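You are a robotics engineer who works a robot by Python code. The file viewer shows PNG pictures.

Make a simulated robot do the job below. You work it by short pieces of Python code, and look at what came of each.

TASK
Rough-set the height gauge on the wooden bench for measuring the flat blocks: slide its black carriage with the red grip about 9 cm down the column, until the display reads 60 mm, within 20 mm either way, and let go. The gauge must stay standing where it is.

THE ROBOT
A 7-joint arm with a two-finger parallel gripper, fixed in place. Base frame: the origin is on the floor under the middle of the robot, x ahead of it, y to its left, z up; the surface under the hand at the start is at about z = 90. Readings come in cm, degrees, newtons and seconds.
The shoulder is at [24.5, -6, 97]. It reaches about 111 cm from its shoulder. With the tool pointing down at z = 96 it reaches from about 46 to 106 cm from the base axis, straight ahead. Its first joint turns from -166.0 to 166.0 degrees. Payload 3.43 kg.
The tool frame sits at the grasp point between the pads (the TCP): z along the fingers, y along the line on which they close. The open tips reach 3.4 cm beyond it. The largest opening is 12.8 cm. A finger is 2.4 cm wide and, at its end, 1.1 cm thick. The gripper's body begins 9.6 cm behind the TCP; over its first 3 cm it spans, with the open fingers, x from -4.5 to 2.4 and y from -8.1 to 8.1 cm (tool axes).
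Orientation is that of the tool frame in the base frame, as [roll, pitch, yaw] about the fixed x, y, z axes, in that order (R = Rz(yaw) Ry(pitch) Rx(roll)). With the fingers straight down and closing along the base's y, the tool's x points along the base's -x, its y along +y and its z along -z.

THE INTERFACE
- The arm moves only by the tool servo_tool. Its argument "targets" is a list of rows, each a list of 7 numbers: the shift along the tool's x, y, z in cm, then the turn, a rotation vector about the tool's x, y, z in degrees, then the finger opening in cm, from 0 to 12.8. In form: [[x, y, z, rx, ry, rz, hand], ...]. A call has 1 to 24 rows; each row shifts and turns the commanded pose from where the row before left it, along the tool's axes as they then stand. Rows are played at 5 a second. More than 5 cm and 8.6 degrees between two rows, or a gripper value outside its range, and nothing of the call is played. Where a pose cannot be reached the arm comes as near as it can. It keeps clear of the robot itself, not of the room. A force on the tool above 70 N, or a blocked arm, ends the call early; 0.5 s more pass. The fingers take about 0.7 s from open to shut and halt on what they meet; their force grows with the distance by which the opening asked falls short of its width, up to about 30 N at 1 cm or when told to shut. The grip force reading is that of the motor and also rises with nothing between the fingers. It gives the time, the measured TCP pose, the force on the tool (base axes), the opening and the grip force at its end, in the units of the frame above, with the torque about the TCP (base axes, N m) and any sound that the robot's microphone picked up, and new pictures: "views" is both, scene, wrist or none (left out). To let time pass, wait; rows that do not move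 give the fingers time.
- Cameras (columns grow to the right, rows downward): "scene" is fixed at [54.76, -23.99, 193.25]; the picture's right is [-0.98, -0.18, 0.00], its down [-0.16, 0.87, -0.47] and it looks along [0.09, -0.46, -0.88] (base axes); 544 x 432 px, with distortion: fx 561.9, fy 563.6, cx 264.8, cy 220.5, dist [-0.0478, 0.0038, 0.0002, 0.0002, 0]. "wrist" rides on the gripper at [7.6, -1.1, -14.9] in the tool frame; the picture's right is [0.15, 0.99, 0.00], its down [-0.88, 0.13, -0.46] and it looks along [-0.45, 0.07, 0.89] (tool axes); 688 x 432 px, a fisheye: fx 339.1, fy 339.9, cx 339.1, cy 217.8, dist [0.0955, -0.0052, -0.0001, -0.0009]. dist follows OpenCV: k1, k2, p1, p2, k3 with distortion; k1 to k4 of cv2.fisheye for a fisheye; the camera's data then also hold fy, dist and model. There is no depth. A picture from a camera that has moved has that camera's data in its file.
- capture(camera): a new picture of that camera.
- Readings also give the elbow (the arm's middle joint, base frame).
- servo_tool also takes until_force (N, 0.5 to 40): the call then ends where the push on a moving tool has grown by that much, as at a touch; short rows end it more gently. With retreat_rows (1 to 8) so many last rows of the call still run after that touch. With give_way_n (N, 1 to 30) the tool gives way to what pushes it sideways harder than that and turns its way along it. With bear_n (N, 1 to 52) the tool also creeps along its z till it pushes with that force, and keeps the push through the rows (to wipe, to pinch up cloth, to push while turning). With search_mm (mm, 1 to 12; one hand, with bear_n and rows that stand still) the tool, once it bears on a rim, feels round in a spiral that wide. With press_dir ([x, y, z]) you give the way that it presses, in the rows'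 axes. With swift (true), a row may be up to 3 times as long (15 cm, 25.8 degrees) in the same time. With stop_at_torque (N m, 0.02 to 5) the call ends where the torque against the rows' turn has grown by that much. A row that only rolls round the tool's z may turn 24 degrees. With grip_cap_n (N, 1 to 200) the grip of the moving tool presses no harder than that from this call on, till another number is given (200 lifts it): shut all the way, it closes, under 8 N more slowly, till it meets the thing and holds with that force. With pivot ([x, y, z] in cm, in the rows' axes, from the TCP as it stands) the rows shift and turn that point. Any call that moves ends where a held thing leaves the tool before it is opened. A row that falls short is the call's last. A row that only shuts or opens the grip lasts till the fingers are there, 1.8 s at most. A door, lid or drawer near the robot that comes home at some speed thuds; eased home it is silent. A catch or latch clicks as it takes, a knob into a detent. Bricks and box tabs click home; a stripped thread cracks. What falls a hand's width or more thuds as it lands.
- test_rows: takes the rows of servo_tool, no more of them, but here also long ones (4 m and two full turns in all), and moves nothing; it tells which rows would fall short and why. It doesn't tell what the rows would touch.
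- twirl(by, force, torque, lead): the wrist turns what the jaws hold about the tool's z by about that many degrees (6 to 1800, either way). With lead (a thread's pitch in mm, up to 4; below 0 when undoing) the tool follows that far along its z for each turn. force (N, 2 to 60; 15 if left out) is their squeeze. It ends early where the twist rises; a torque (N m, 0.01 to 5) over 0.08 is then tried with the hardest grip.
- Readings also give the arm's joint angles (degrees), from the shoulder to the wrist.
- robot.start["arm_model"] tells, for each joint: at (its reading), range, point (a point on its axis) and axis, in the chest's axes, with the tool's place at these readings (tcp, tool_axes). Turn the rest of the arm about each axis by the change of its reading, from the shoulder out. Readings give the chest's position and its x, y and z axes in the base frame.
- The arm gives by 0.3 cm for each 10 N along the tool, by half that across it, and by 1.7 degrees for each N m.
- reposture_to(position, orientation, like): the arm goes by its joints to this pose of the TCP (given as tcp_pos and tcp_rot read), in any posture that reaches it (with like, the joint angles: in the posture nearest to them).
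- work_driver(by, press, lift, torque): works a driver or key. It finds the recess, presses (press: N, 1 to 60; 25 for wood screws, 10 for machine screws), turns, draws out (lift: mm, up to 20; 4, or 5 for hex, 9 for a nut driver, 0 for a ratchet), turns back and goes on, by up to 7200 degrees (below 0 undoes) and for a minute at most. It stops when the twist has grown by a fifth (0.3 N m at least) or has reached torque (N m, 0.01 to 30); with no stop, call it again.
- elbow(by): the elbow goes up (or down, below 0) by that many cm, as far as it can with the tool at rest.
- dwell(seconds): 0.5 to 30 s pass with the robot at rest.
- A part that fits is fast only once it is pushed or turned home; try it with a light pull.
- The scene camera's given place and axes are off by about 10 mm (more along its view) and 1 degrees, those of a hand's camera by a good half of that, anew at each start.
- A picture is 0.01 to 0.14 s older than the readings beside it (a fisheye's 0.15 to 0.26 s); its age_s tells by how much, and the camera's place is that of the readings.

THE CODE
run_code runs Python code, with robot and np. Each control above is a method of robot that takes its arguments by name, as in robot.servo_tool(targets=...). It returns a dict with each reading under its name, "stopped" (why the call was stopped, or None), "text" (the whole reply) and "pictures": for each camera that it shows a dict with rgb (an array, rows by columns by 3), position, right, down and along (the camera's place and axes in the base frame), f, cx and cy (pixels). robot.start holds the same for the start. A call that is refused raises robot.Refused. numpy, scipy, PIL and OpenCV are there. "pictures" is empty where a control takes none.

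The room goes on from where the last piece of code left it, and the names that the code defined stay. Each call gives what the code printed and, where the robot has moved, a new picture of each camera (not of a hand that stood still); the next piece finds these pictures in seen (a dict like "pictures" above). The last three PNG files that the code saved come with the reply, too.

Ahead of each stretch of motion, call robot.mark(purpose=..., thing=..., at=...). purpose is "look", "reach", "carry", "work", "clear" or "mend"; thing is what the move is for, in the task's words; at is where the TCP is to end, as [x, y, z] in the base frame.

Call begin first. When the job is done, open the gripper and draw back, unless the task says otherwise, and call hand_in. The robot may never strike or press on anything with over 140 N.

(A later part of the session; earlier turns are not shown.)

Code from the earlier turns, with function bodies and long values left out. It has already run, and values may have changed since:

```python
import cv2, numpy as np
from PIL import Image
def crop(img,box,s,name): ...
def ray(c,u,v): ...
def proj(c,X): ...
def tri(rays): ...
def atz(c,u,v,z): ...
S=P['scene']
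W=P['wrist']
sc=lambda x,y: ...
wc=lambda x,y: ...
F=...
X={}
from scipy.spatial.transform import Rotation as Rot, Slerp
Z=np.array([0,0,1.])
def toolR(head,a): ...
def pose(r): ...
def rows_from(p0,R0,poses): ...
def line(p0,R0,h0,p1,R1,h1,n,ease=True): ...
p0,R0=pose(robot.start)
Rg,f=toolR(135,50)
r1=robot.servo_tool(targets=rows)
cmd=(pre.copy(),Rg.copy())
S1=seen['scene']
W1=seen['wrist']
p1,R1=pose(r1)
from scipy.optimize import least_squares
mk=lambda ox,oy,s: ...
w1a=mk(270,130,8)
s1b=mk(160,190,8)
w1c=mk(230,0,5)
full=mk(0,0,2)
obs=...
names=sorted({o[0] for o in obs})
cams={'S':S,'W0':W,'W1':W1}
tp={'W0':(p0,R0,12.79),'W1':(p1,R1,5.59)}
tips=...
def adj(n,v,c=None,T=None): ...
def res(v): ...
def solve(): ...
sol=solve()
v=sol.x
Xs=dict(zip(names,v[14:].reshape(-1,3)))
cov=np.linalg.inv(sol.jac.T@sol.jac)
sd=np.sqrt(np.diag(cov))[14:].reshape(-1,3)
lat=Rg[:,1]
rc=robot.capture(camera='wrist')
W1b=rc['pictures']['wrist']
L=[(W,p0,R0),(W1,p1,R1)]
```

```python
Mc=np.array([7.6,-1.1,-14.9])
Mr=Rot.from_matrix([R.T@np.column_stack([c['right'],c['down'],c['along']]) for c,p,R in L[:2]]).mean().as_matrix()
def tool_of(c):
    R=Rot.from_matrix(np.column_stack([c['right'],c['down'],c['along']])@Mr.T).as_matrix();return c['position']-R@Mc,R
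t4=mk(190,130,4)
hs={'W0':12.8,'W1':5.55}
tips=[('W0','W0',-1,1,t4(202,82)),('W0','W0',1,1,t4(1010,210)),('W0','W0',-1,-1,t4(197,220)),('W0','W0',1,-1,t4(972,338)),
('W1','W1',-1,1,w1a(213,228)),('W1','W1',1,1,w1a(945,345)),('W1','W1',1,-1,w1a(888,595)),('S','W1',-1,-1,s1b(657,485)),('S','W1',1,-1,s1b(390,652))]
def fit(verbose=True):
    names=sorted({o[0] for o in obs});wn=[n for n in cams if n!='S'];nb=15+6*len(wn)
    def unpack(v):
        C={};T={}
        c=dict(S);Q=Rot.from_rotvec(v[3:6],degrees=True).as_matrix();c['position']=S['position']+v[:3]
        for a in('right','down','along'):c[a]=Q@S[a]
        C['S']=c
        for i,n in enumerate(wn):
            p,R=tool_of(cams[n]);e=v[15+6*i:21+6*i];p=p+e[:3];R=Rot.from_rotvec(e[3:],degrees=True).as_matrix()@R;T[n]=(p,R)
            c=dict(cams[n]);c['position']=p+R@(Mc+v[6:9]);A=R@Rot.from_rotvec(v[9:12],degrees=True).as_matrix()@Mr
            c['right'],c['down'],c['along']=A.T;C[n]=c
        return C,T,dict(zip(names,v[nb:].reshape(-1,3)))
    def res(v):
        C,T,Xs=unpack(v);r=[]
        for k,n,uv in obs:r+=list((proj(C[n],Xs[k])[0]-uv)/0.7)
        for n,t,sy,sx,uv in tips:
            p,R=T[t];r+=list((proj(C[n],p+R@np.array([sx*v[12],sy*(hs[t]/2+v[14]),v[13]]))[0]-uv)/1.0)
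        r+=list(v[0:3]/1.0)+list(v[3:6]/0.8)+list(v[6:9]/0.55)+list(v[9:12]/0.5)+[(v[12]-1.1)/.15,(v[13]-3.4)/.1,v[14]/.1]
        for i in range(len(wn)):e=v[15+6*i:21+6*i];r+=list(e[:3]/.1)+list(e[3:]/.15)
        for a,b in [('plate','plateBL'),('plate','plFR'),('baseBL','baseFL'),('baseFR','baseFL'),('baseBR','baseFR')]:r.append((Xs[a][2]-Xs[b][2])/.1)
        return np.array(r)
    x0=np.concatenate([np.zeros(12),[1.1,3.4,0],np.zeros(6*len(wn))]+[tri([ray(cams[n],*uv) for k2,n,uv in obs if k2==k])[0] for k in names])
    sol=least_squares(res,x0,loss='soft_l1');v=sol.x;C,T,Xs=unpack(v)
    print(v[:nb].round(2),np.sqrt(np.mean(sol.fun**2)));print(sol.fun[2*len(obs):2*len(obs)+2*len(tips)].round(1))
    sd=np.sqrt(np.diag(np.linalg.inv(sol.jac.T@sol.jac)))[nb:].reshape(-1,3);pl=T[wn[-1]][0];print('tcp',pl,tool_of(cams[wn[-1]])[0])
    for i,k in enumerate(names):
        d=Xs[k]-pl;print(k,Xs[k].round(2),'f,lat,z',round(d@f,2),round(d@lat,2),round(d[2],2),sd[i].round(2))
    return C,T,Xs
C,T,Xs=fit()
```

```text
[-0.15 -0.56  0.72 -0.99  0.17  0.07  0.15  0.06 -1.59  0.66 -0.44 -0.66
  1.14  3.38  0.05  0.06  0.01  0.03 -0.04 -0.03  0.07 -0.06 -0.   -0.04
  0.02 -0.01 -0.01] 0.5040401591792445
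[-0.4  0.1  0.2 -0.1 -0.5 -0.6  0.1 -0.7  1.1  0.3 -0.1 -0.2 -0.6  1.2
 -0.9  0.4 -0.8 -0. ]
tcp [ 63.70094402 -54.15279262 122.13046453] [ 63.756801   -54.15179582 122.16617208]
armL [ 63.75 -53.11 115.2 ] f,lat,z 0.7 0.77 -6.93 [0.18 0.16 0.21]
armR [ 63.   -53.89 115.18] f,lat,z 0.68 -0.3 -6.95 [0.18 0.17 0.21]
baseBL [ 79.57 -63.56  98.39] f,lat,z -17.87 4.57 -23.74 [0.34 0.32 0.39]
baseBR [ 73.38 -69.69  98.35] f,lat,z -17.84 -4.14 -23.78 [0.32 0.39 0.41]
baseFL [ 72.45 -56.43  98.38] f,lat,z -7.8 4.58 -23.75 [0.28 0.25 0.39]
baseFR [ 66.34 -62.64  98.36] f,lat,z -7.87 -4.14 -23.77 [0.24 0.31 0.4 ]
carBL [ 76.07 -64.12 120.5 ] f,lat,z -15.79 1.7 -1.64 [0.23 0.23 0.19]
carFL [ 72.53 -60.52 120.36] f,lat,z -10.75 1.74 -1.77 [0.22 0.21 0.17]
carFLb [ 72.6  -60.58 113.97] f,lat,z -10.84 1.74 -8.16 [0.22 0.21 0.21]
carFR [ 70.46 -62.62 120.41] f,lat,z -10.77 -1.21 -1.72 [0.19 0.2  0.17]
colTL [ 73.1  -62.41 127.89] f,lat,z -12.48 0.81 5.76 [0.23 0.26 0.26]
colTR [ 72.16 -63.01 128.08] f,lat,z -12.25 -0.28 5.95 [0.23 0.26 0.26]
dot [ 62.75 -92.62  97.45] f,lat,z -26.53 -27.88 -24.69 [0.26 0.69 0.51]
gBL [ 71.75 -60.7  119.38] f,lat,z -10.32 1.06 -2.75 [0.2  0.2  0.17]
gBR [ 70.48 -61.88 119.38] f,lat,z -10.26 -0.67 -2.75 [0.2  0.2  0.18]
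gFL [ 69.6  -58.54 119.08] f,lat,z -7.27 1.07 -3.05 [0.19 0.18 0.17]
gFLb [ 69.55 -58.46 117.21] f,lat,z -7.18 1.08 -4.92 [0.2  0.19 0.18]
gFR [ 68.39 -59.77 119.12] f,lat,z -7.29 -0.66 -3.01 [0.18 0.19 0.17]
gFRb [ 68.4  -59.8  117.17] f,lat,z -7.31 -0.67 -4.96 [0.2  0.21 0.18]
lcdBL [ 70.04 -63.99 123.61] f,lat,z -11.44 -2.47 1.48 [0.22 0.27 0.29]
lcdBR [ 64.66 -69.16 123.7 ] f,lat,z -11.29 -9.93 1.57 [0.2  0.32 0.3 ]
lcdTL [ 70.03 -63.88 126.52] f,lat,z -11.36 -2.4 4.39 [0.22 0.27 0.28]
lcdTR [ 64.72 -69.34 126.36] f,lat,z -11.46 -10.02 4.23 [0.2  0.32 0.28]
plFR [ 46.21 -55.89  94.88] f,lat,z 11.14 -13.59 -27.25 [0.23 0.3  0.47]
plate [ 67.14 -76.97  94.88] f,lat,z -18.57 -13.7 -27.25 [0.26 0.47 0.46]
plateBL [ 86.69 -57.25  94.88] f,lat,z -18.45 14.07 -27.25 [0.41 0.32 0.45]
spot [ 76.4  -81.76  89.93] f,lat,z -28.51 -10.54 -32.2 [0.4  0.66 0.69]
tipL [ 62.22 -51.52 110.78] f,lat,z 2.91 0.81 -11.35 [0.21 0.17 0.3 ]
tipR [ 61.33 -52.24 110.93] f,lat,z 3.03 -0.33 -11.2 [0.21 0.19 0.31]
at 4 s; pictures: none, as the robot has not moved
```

```python
pl=T['W1'][0]
tipc=pl+(-9.35)*f+0.21*lat;tipc[2]=117.55
pg=tipc-3.4*Rg[:,2]
tgt=cmd[0]+(pg-pl)
print(pg,tgt)
robot.mark(purpose="reach",thing="red grip of the height gauge's carriage",at=[float(v) for v in pg])
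rows=rows_from(*cmd,line(cmd[0],Rg,5.5,tgt,Rg,3.8,7))
r2=robot.servo_tool(targets=rows);print(r2['text'])
cmd=(tgt.copy(),Rg.copy())
```

```text
[ 68.61918909 -58.77405285 119.73547787] [ 68.92390875 -58.8269239  119.7327921 ]
time_s: 5.7
tcp_pos: [68.7, -58.73, 119.73]
tcp_rot: [-180.0, 49.7, 134.8]
ft_force: [-0.2, -0.6, -0.9]
torque: [-0.05, -0.01, 0.0]
opening: 3.9
grasp_force: 0.0
joint angles: [2.9, 10.3, -62.9, 97.5, -24.1, 25.0, 5.2]
elbow: [34.42, -10.26, 141.69]
joints allow a turn about the tool's z of: [170.0, -200.0]
chest position: [25.72, 0.02, 96.59]
chest axes: [[0.9999, 0.0003, -0.0137], [-0.0003, 1.0, 0.0], [0.0137, 0.0, 0.9999]]
at 6 s; pictures: scene, wrist
```

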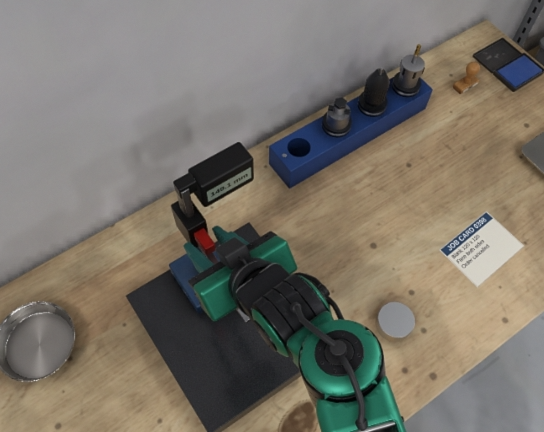

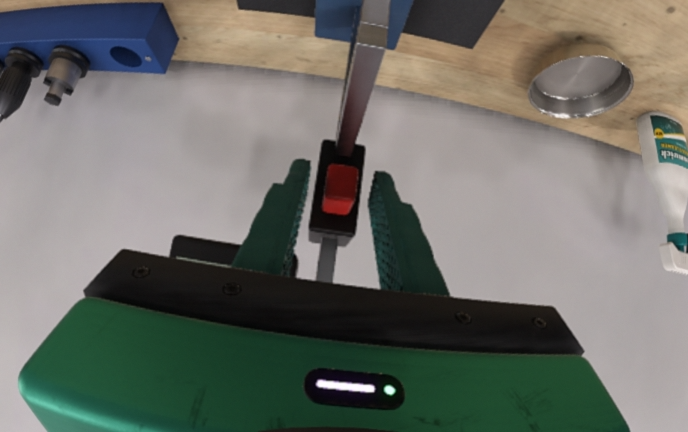

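```python
S2=seen['scene'];W2=seen['wrist']
crop(W2['rgb'],(270,130,420,250),8,'a.png')
crop(S2['rgb'],(160,190,270,290),10,'b.png')
print(tool_of(W2)[0])
```

```text
[ 68.76335228 -58.65849265 119.61364123]
at 6 s; pictures: a.png, b.png
```

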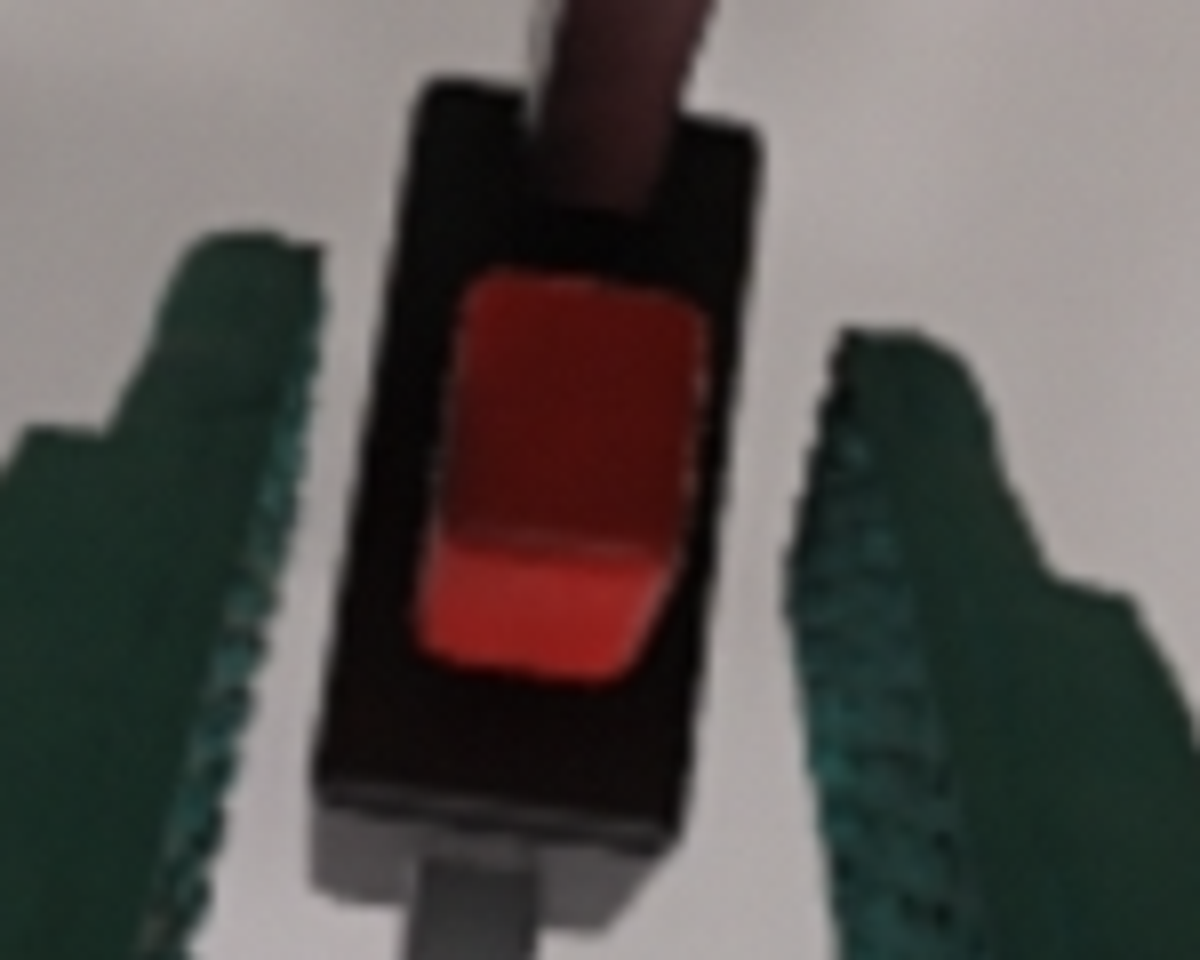

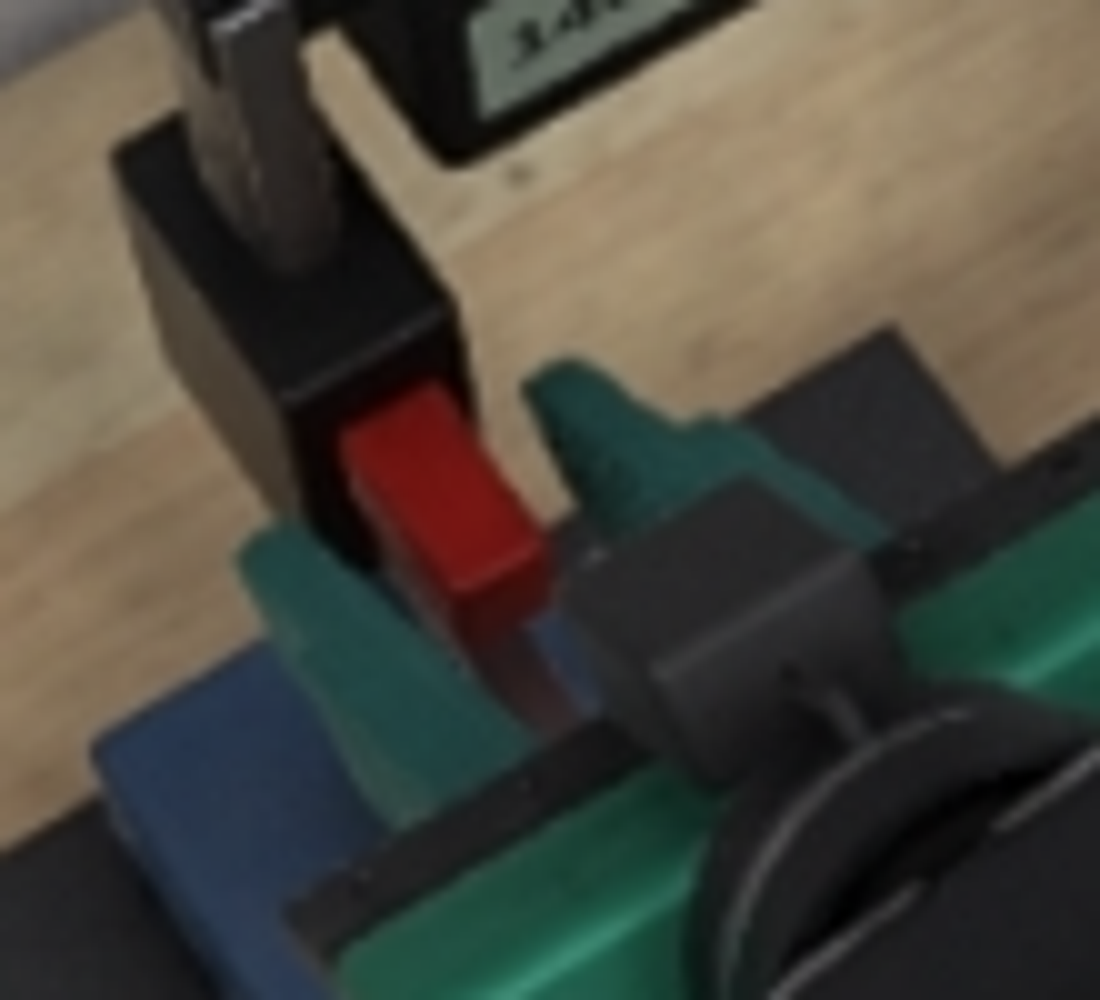

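```python
r3=robot.servo_tool(targets=[[0,0,0,0,0,0,0]],grip_cap_n=25);print(r3['text'])
```

```text
time_s: 7.0
tcp_pos: [68.66, -58.75, 119.75]
tcp_rot: [-180.0, 50.0, 135.1]
ft_force: [-0.6, -0.9, 0.5]
mean force: [-0.14, -0.61, 0.35]
torque: [0.25, -0.1, 0.15]
opening: 1.78
grasp_force: 26.2
joint angles: [2.8, 10.1, -62.9, 97.8, -23.9, 24.5, 4.8]
elbow: [34.1, -10.26, 141.49]
joints allow a turn about the tool's z of: [170.0, -200.0]
chest position: [25.71, 0.02, 96.6]
chest axes: [[0.9999, 0.0002, -0.0136], [-0.0002, 1.0, 0.0001], [0.0136, -0.0001, 0.9999]]
at 7 s; pictures: scene, wrist
```

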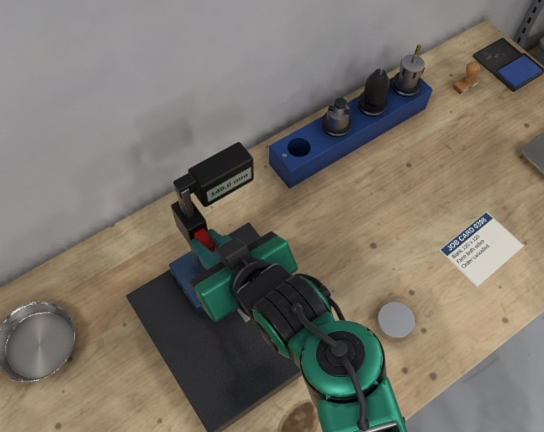

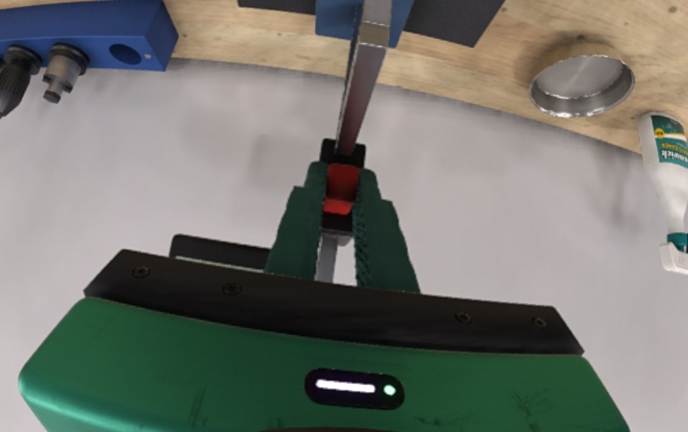

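```python
tgt=cmd[0]-9.0*Z
robot.mark(purpose="work",thing="height gauge's black carriage with the red grip",at=[float(v) for v in pg-9.0*Z])
rows=rows_from(*cmd,line(cmd[0],Rg,0,tgt,Rg,0,18,ease=False))
r4=robot.servo_tool(targets=rows,until_force=25);print(r4['text'],r4['stopped'])
S4=robot.capture(camera='scene')['pictures']['scene']
def lcd(img,name):
    src=np.float32([sc(400,372),sc(667,222),sc(668,290),sc(410,432)]);dst=np.float32([[40,40],[540,40],[540,220],[40,220]])
    Image.fromarray(cv2.warpPerspective(img,cv2.getPerspectiveTransform(src,dst),(580,260),flags=cv2.INTER_CUBIC)).save(name)
lcd(S4['rgb'],'a.png');crop(S4['rgb'],(140,130,290,340),5,'b.png')
```

```text
time_s: 11.2
tcp_pos: [68.69, -58.68, 110.76]
tcp_rot: [-180.0, 50.2, 135.1]
ft_force: [-1.1, 1.0, 1.1]
torque: [0.01, -0.2, 0.18]
opening: 1.79
grasp_force: 25.9
joint angles: [5.6, 14.1, -61.1, 107.7, -24.8, 11.9, 2.3]
elbow: [37.0, -10.87, 140.76]
joints allow a turn about the tool's z of: [170.0, -190.0]
chest position: [25.71, 0.03, 96.6]
chest axes: [[0.9999, 0.0002, -0.0136], [-0.0002, 1.0, 0.0], [0.0136, 0.0, 0.9999]] None
at 11 s; pictures: scene, wrist, a.png, b.png
```

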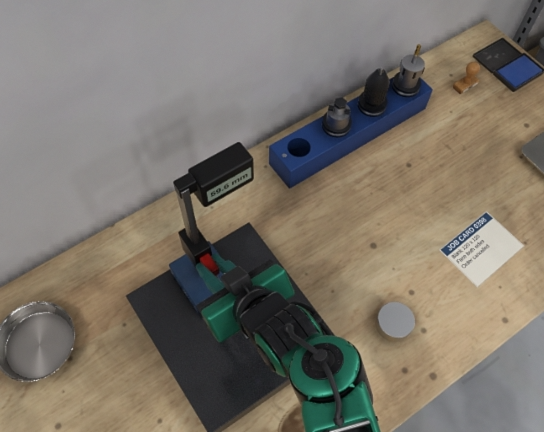

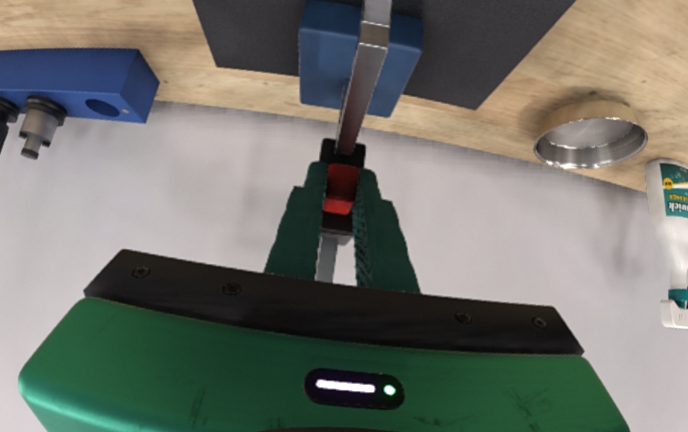

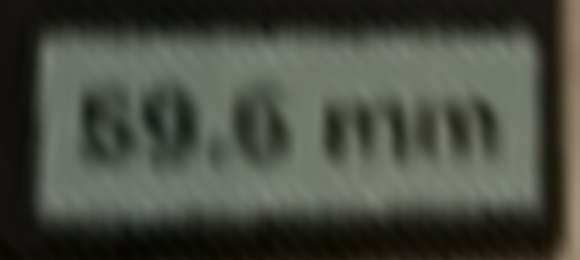

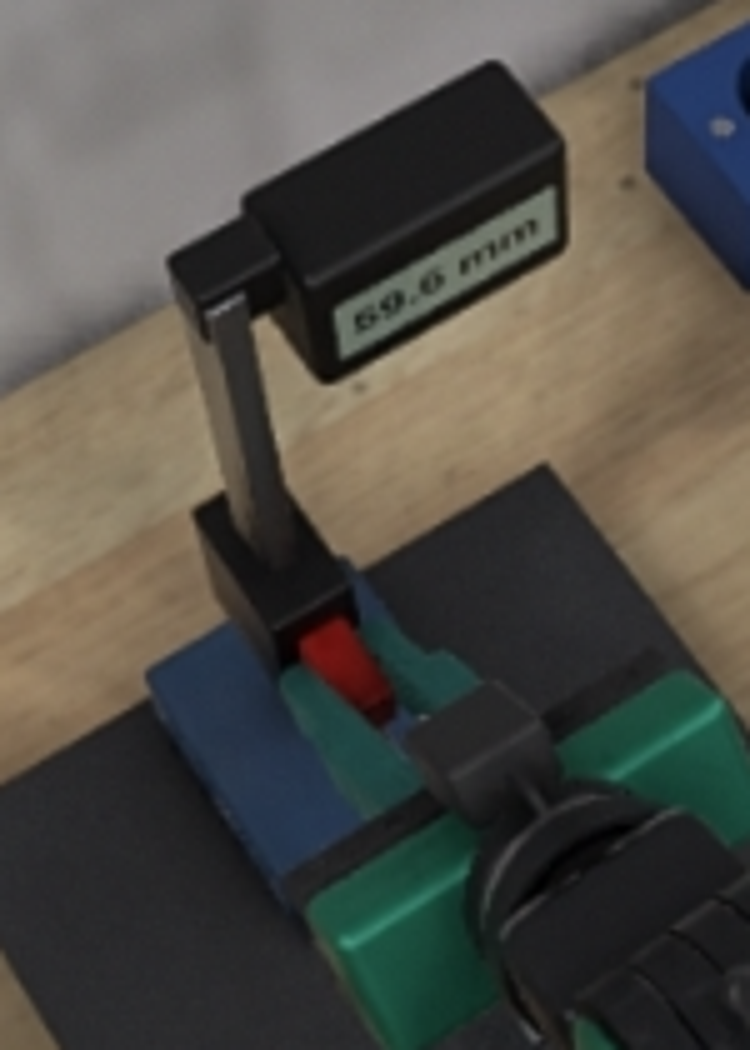

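```python
cmd=(tgt.copy(),Rg.copy())
back=cmd[0]-16*Rg[:,2]
rows=[[0,0,0,0,0,0,5.0]]+rows_from(*cmd,line(cmd[0],Rg,5.0,back,Rg,8.0,8))
t=robot.test_rows(targets=rows)['text'];print(t)
if 'every row is in reach' in t:
    robot.mark(purpose="clear",thing="red grip of the height gauge's carriage",at=[float(v) for v in back])
    r5=robot.servo_tool(targets=rows);print(r5['text'],r5['stopped'])
    S5=robot.capture(camera='scene')['pictures']['scene']
    lcd(S5['rgb'],'a.png')
    crop(np.hstack([S['rgb'][130:340,140:290],S5['rgb'][130:340,140:290]]),(0,0,300,210),4,'b.png')
```

```text
every row is in reach
time_s: 13.7
tcp_pos: [59.84, -50.07, 121.12]
tcp_rot: [-179.6, 50.1, 135.4]
ft_force: [-0.4, -0.1, 0.9]
torque: [-0.01, 0.0, -0.04]
opening: 7.9
grasp_force: 0.0
joint angles: [-5.6, -17.4, -45.9, 112.7, 13.8, 27.1, -12.1]
elbow: [14.06, -10.07, 141.46]
joints allow a turn about the tool's z of: [190.0, -160.0]
chest position: [25.71, 0.02, 96.6]
chest axes: [[0.9999, 0.0001, -0.0136], [-0.0001, 1.0, 0.0], [0.0136, 0.0, 0.9999]] None
at 14 s; pictures: scene, wrist, a.png, b.png
```

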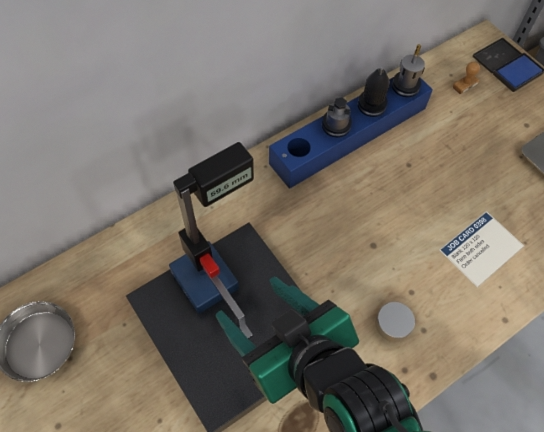

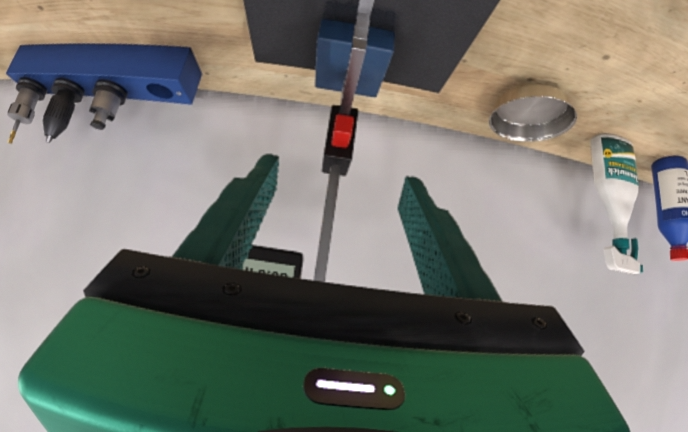

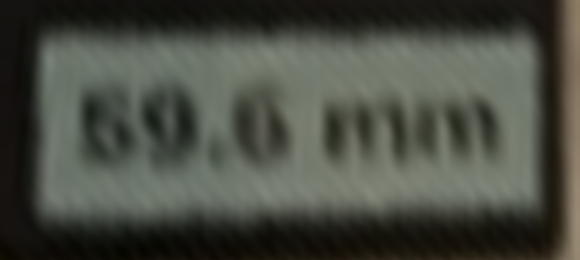

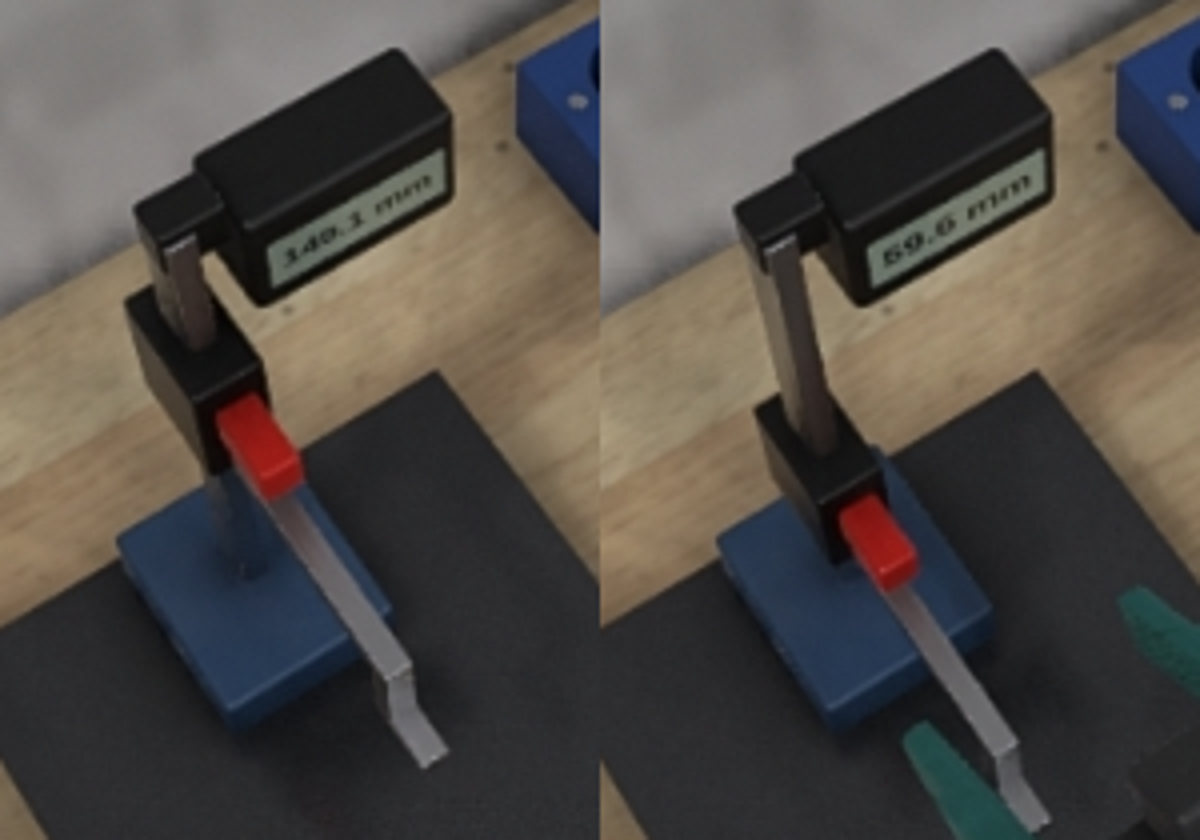

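Request:
hand_in()

```text
Handed in.
```

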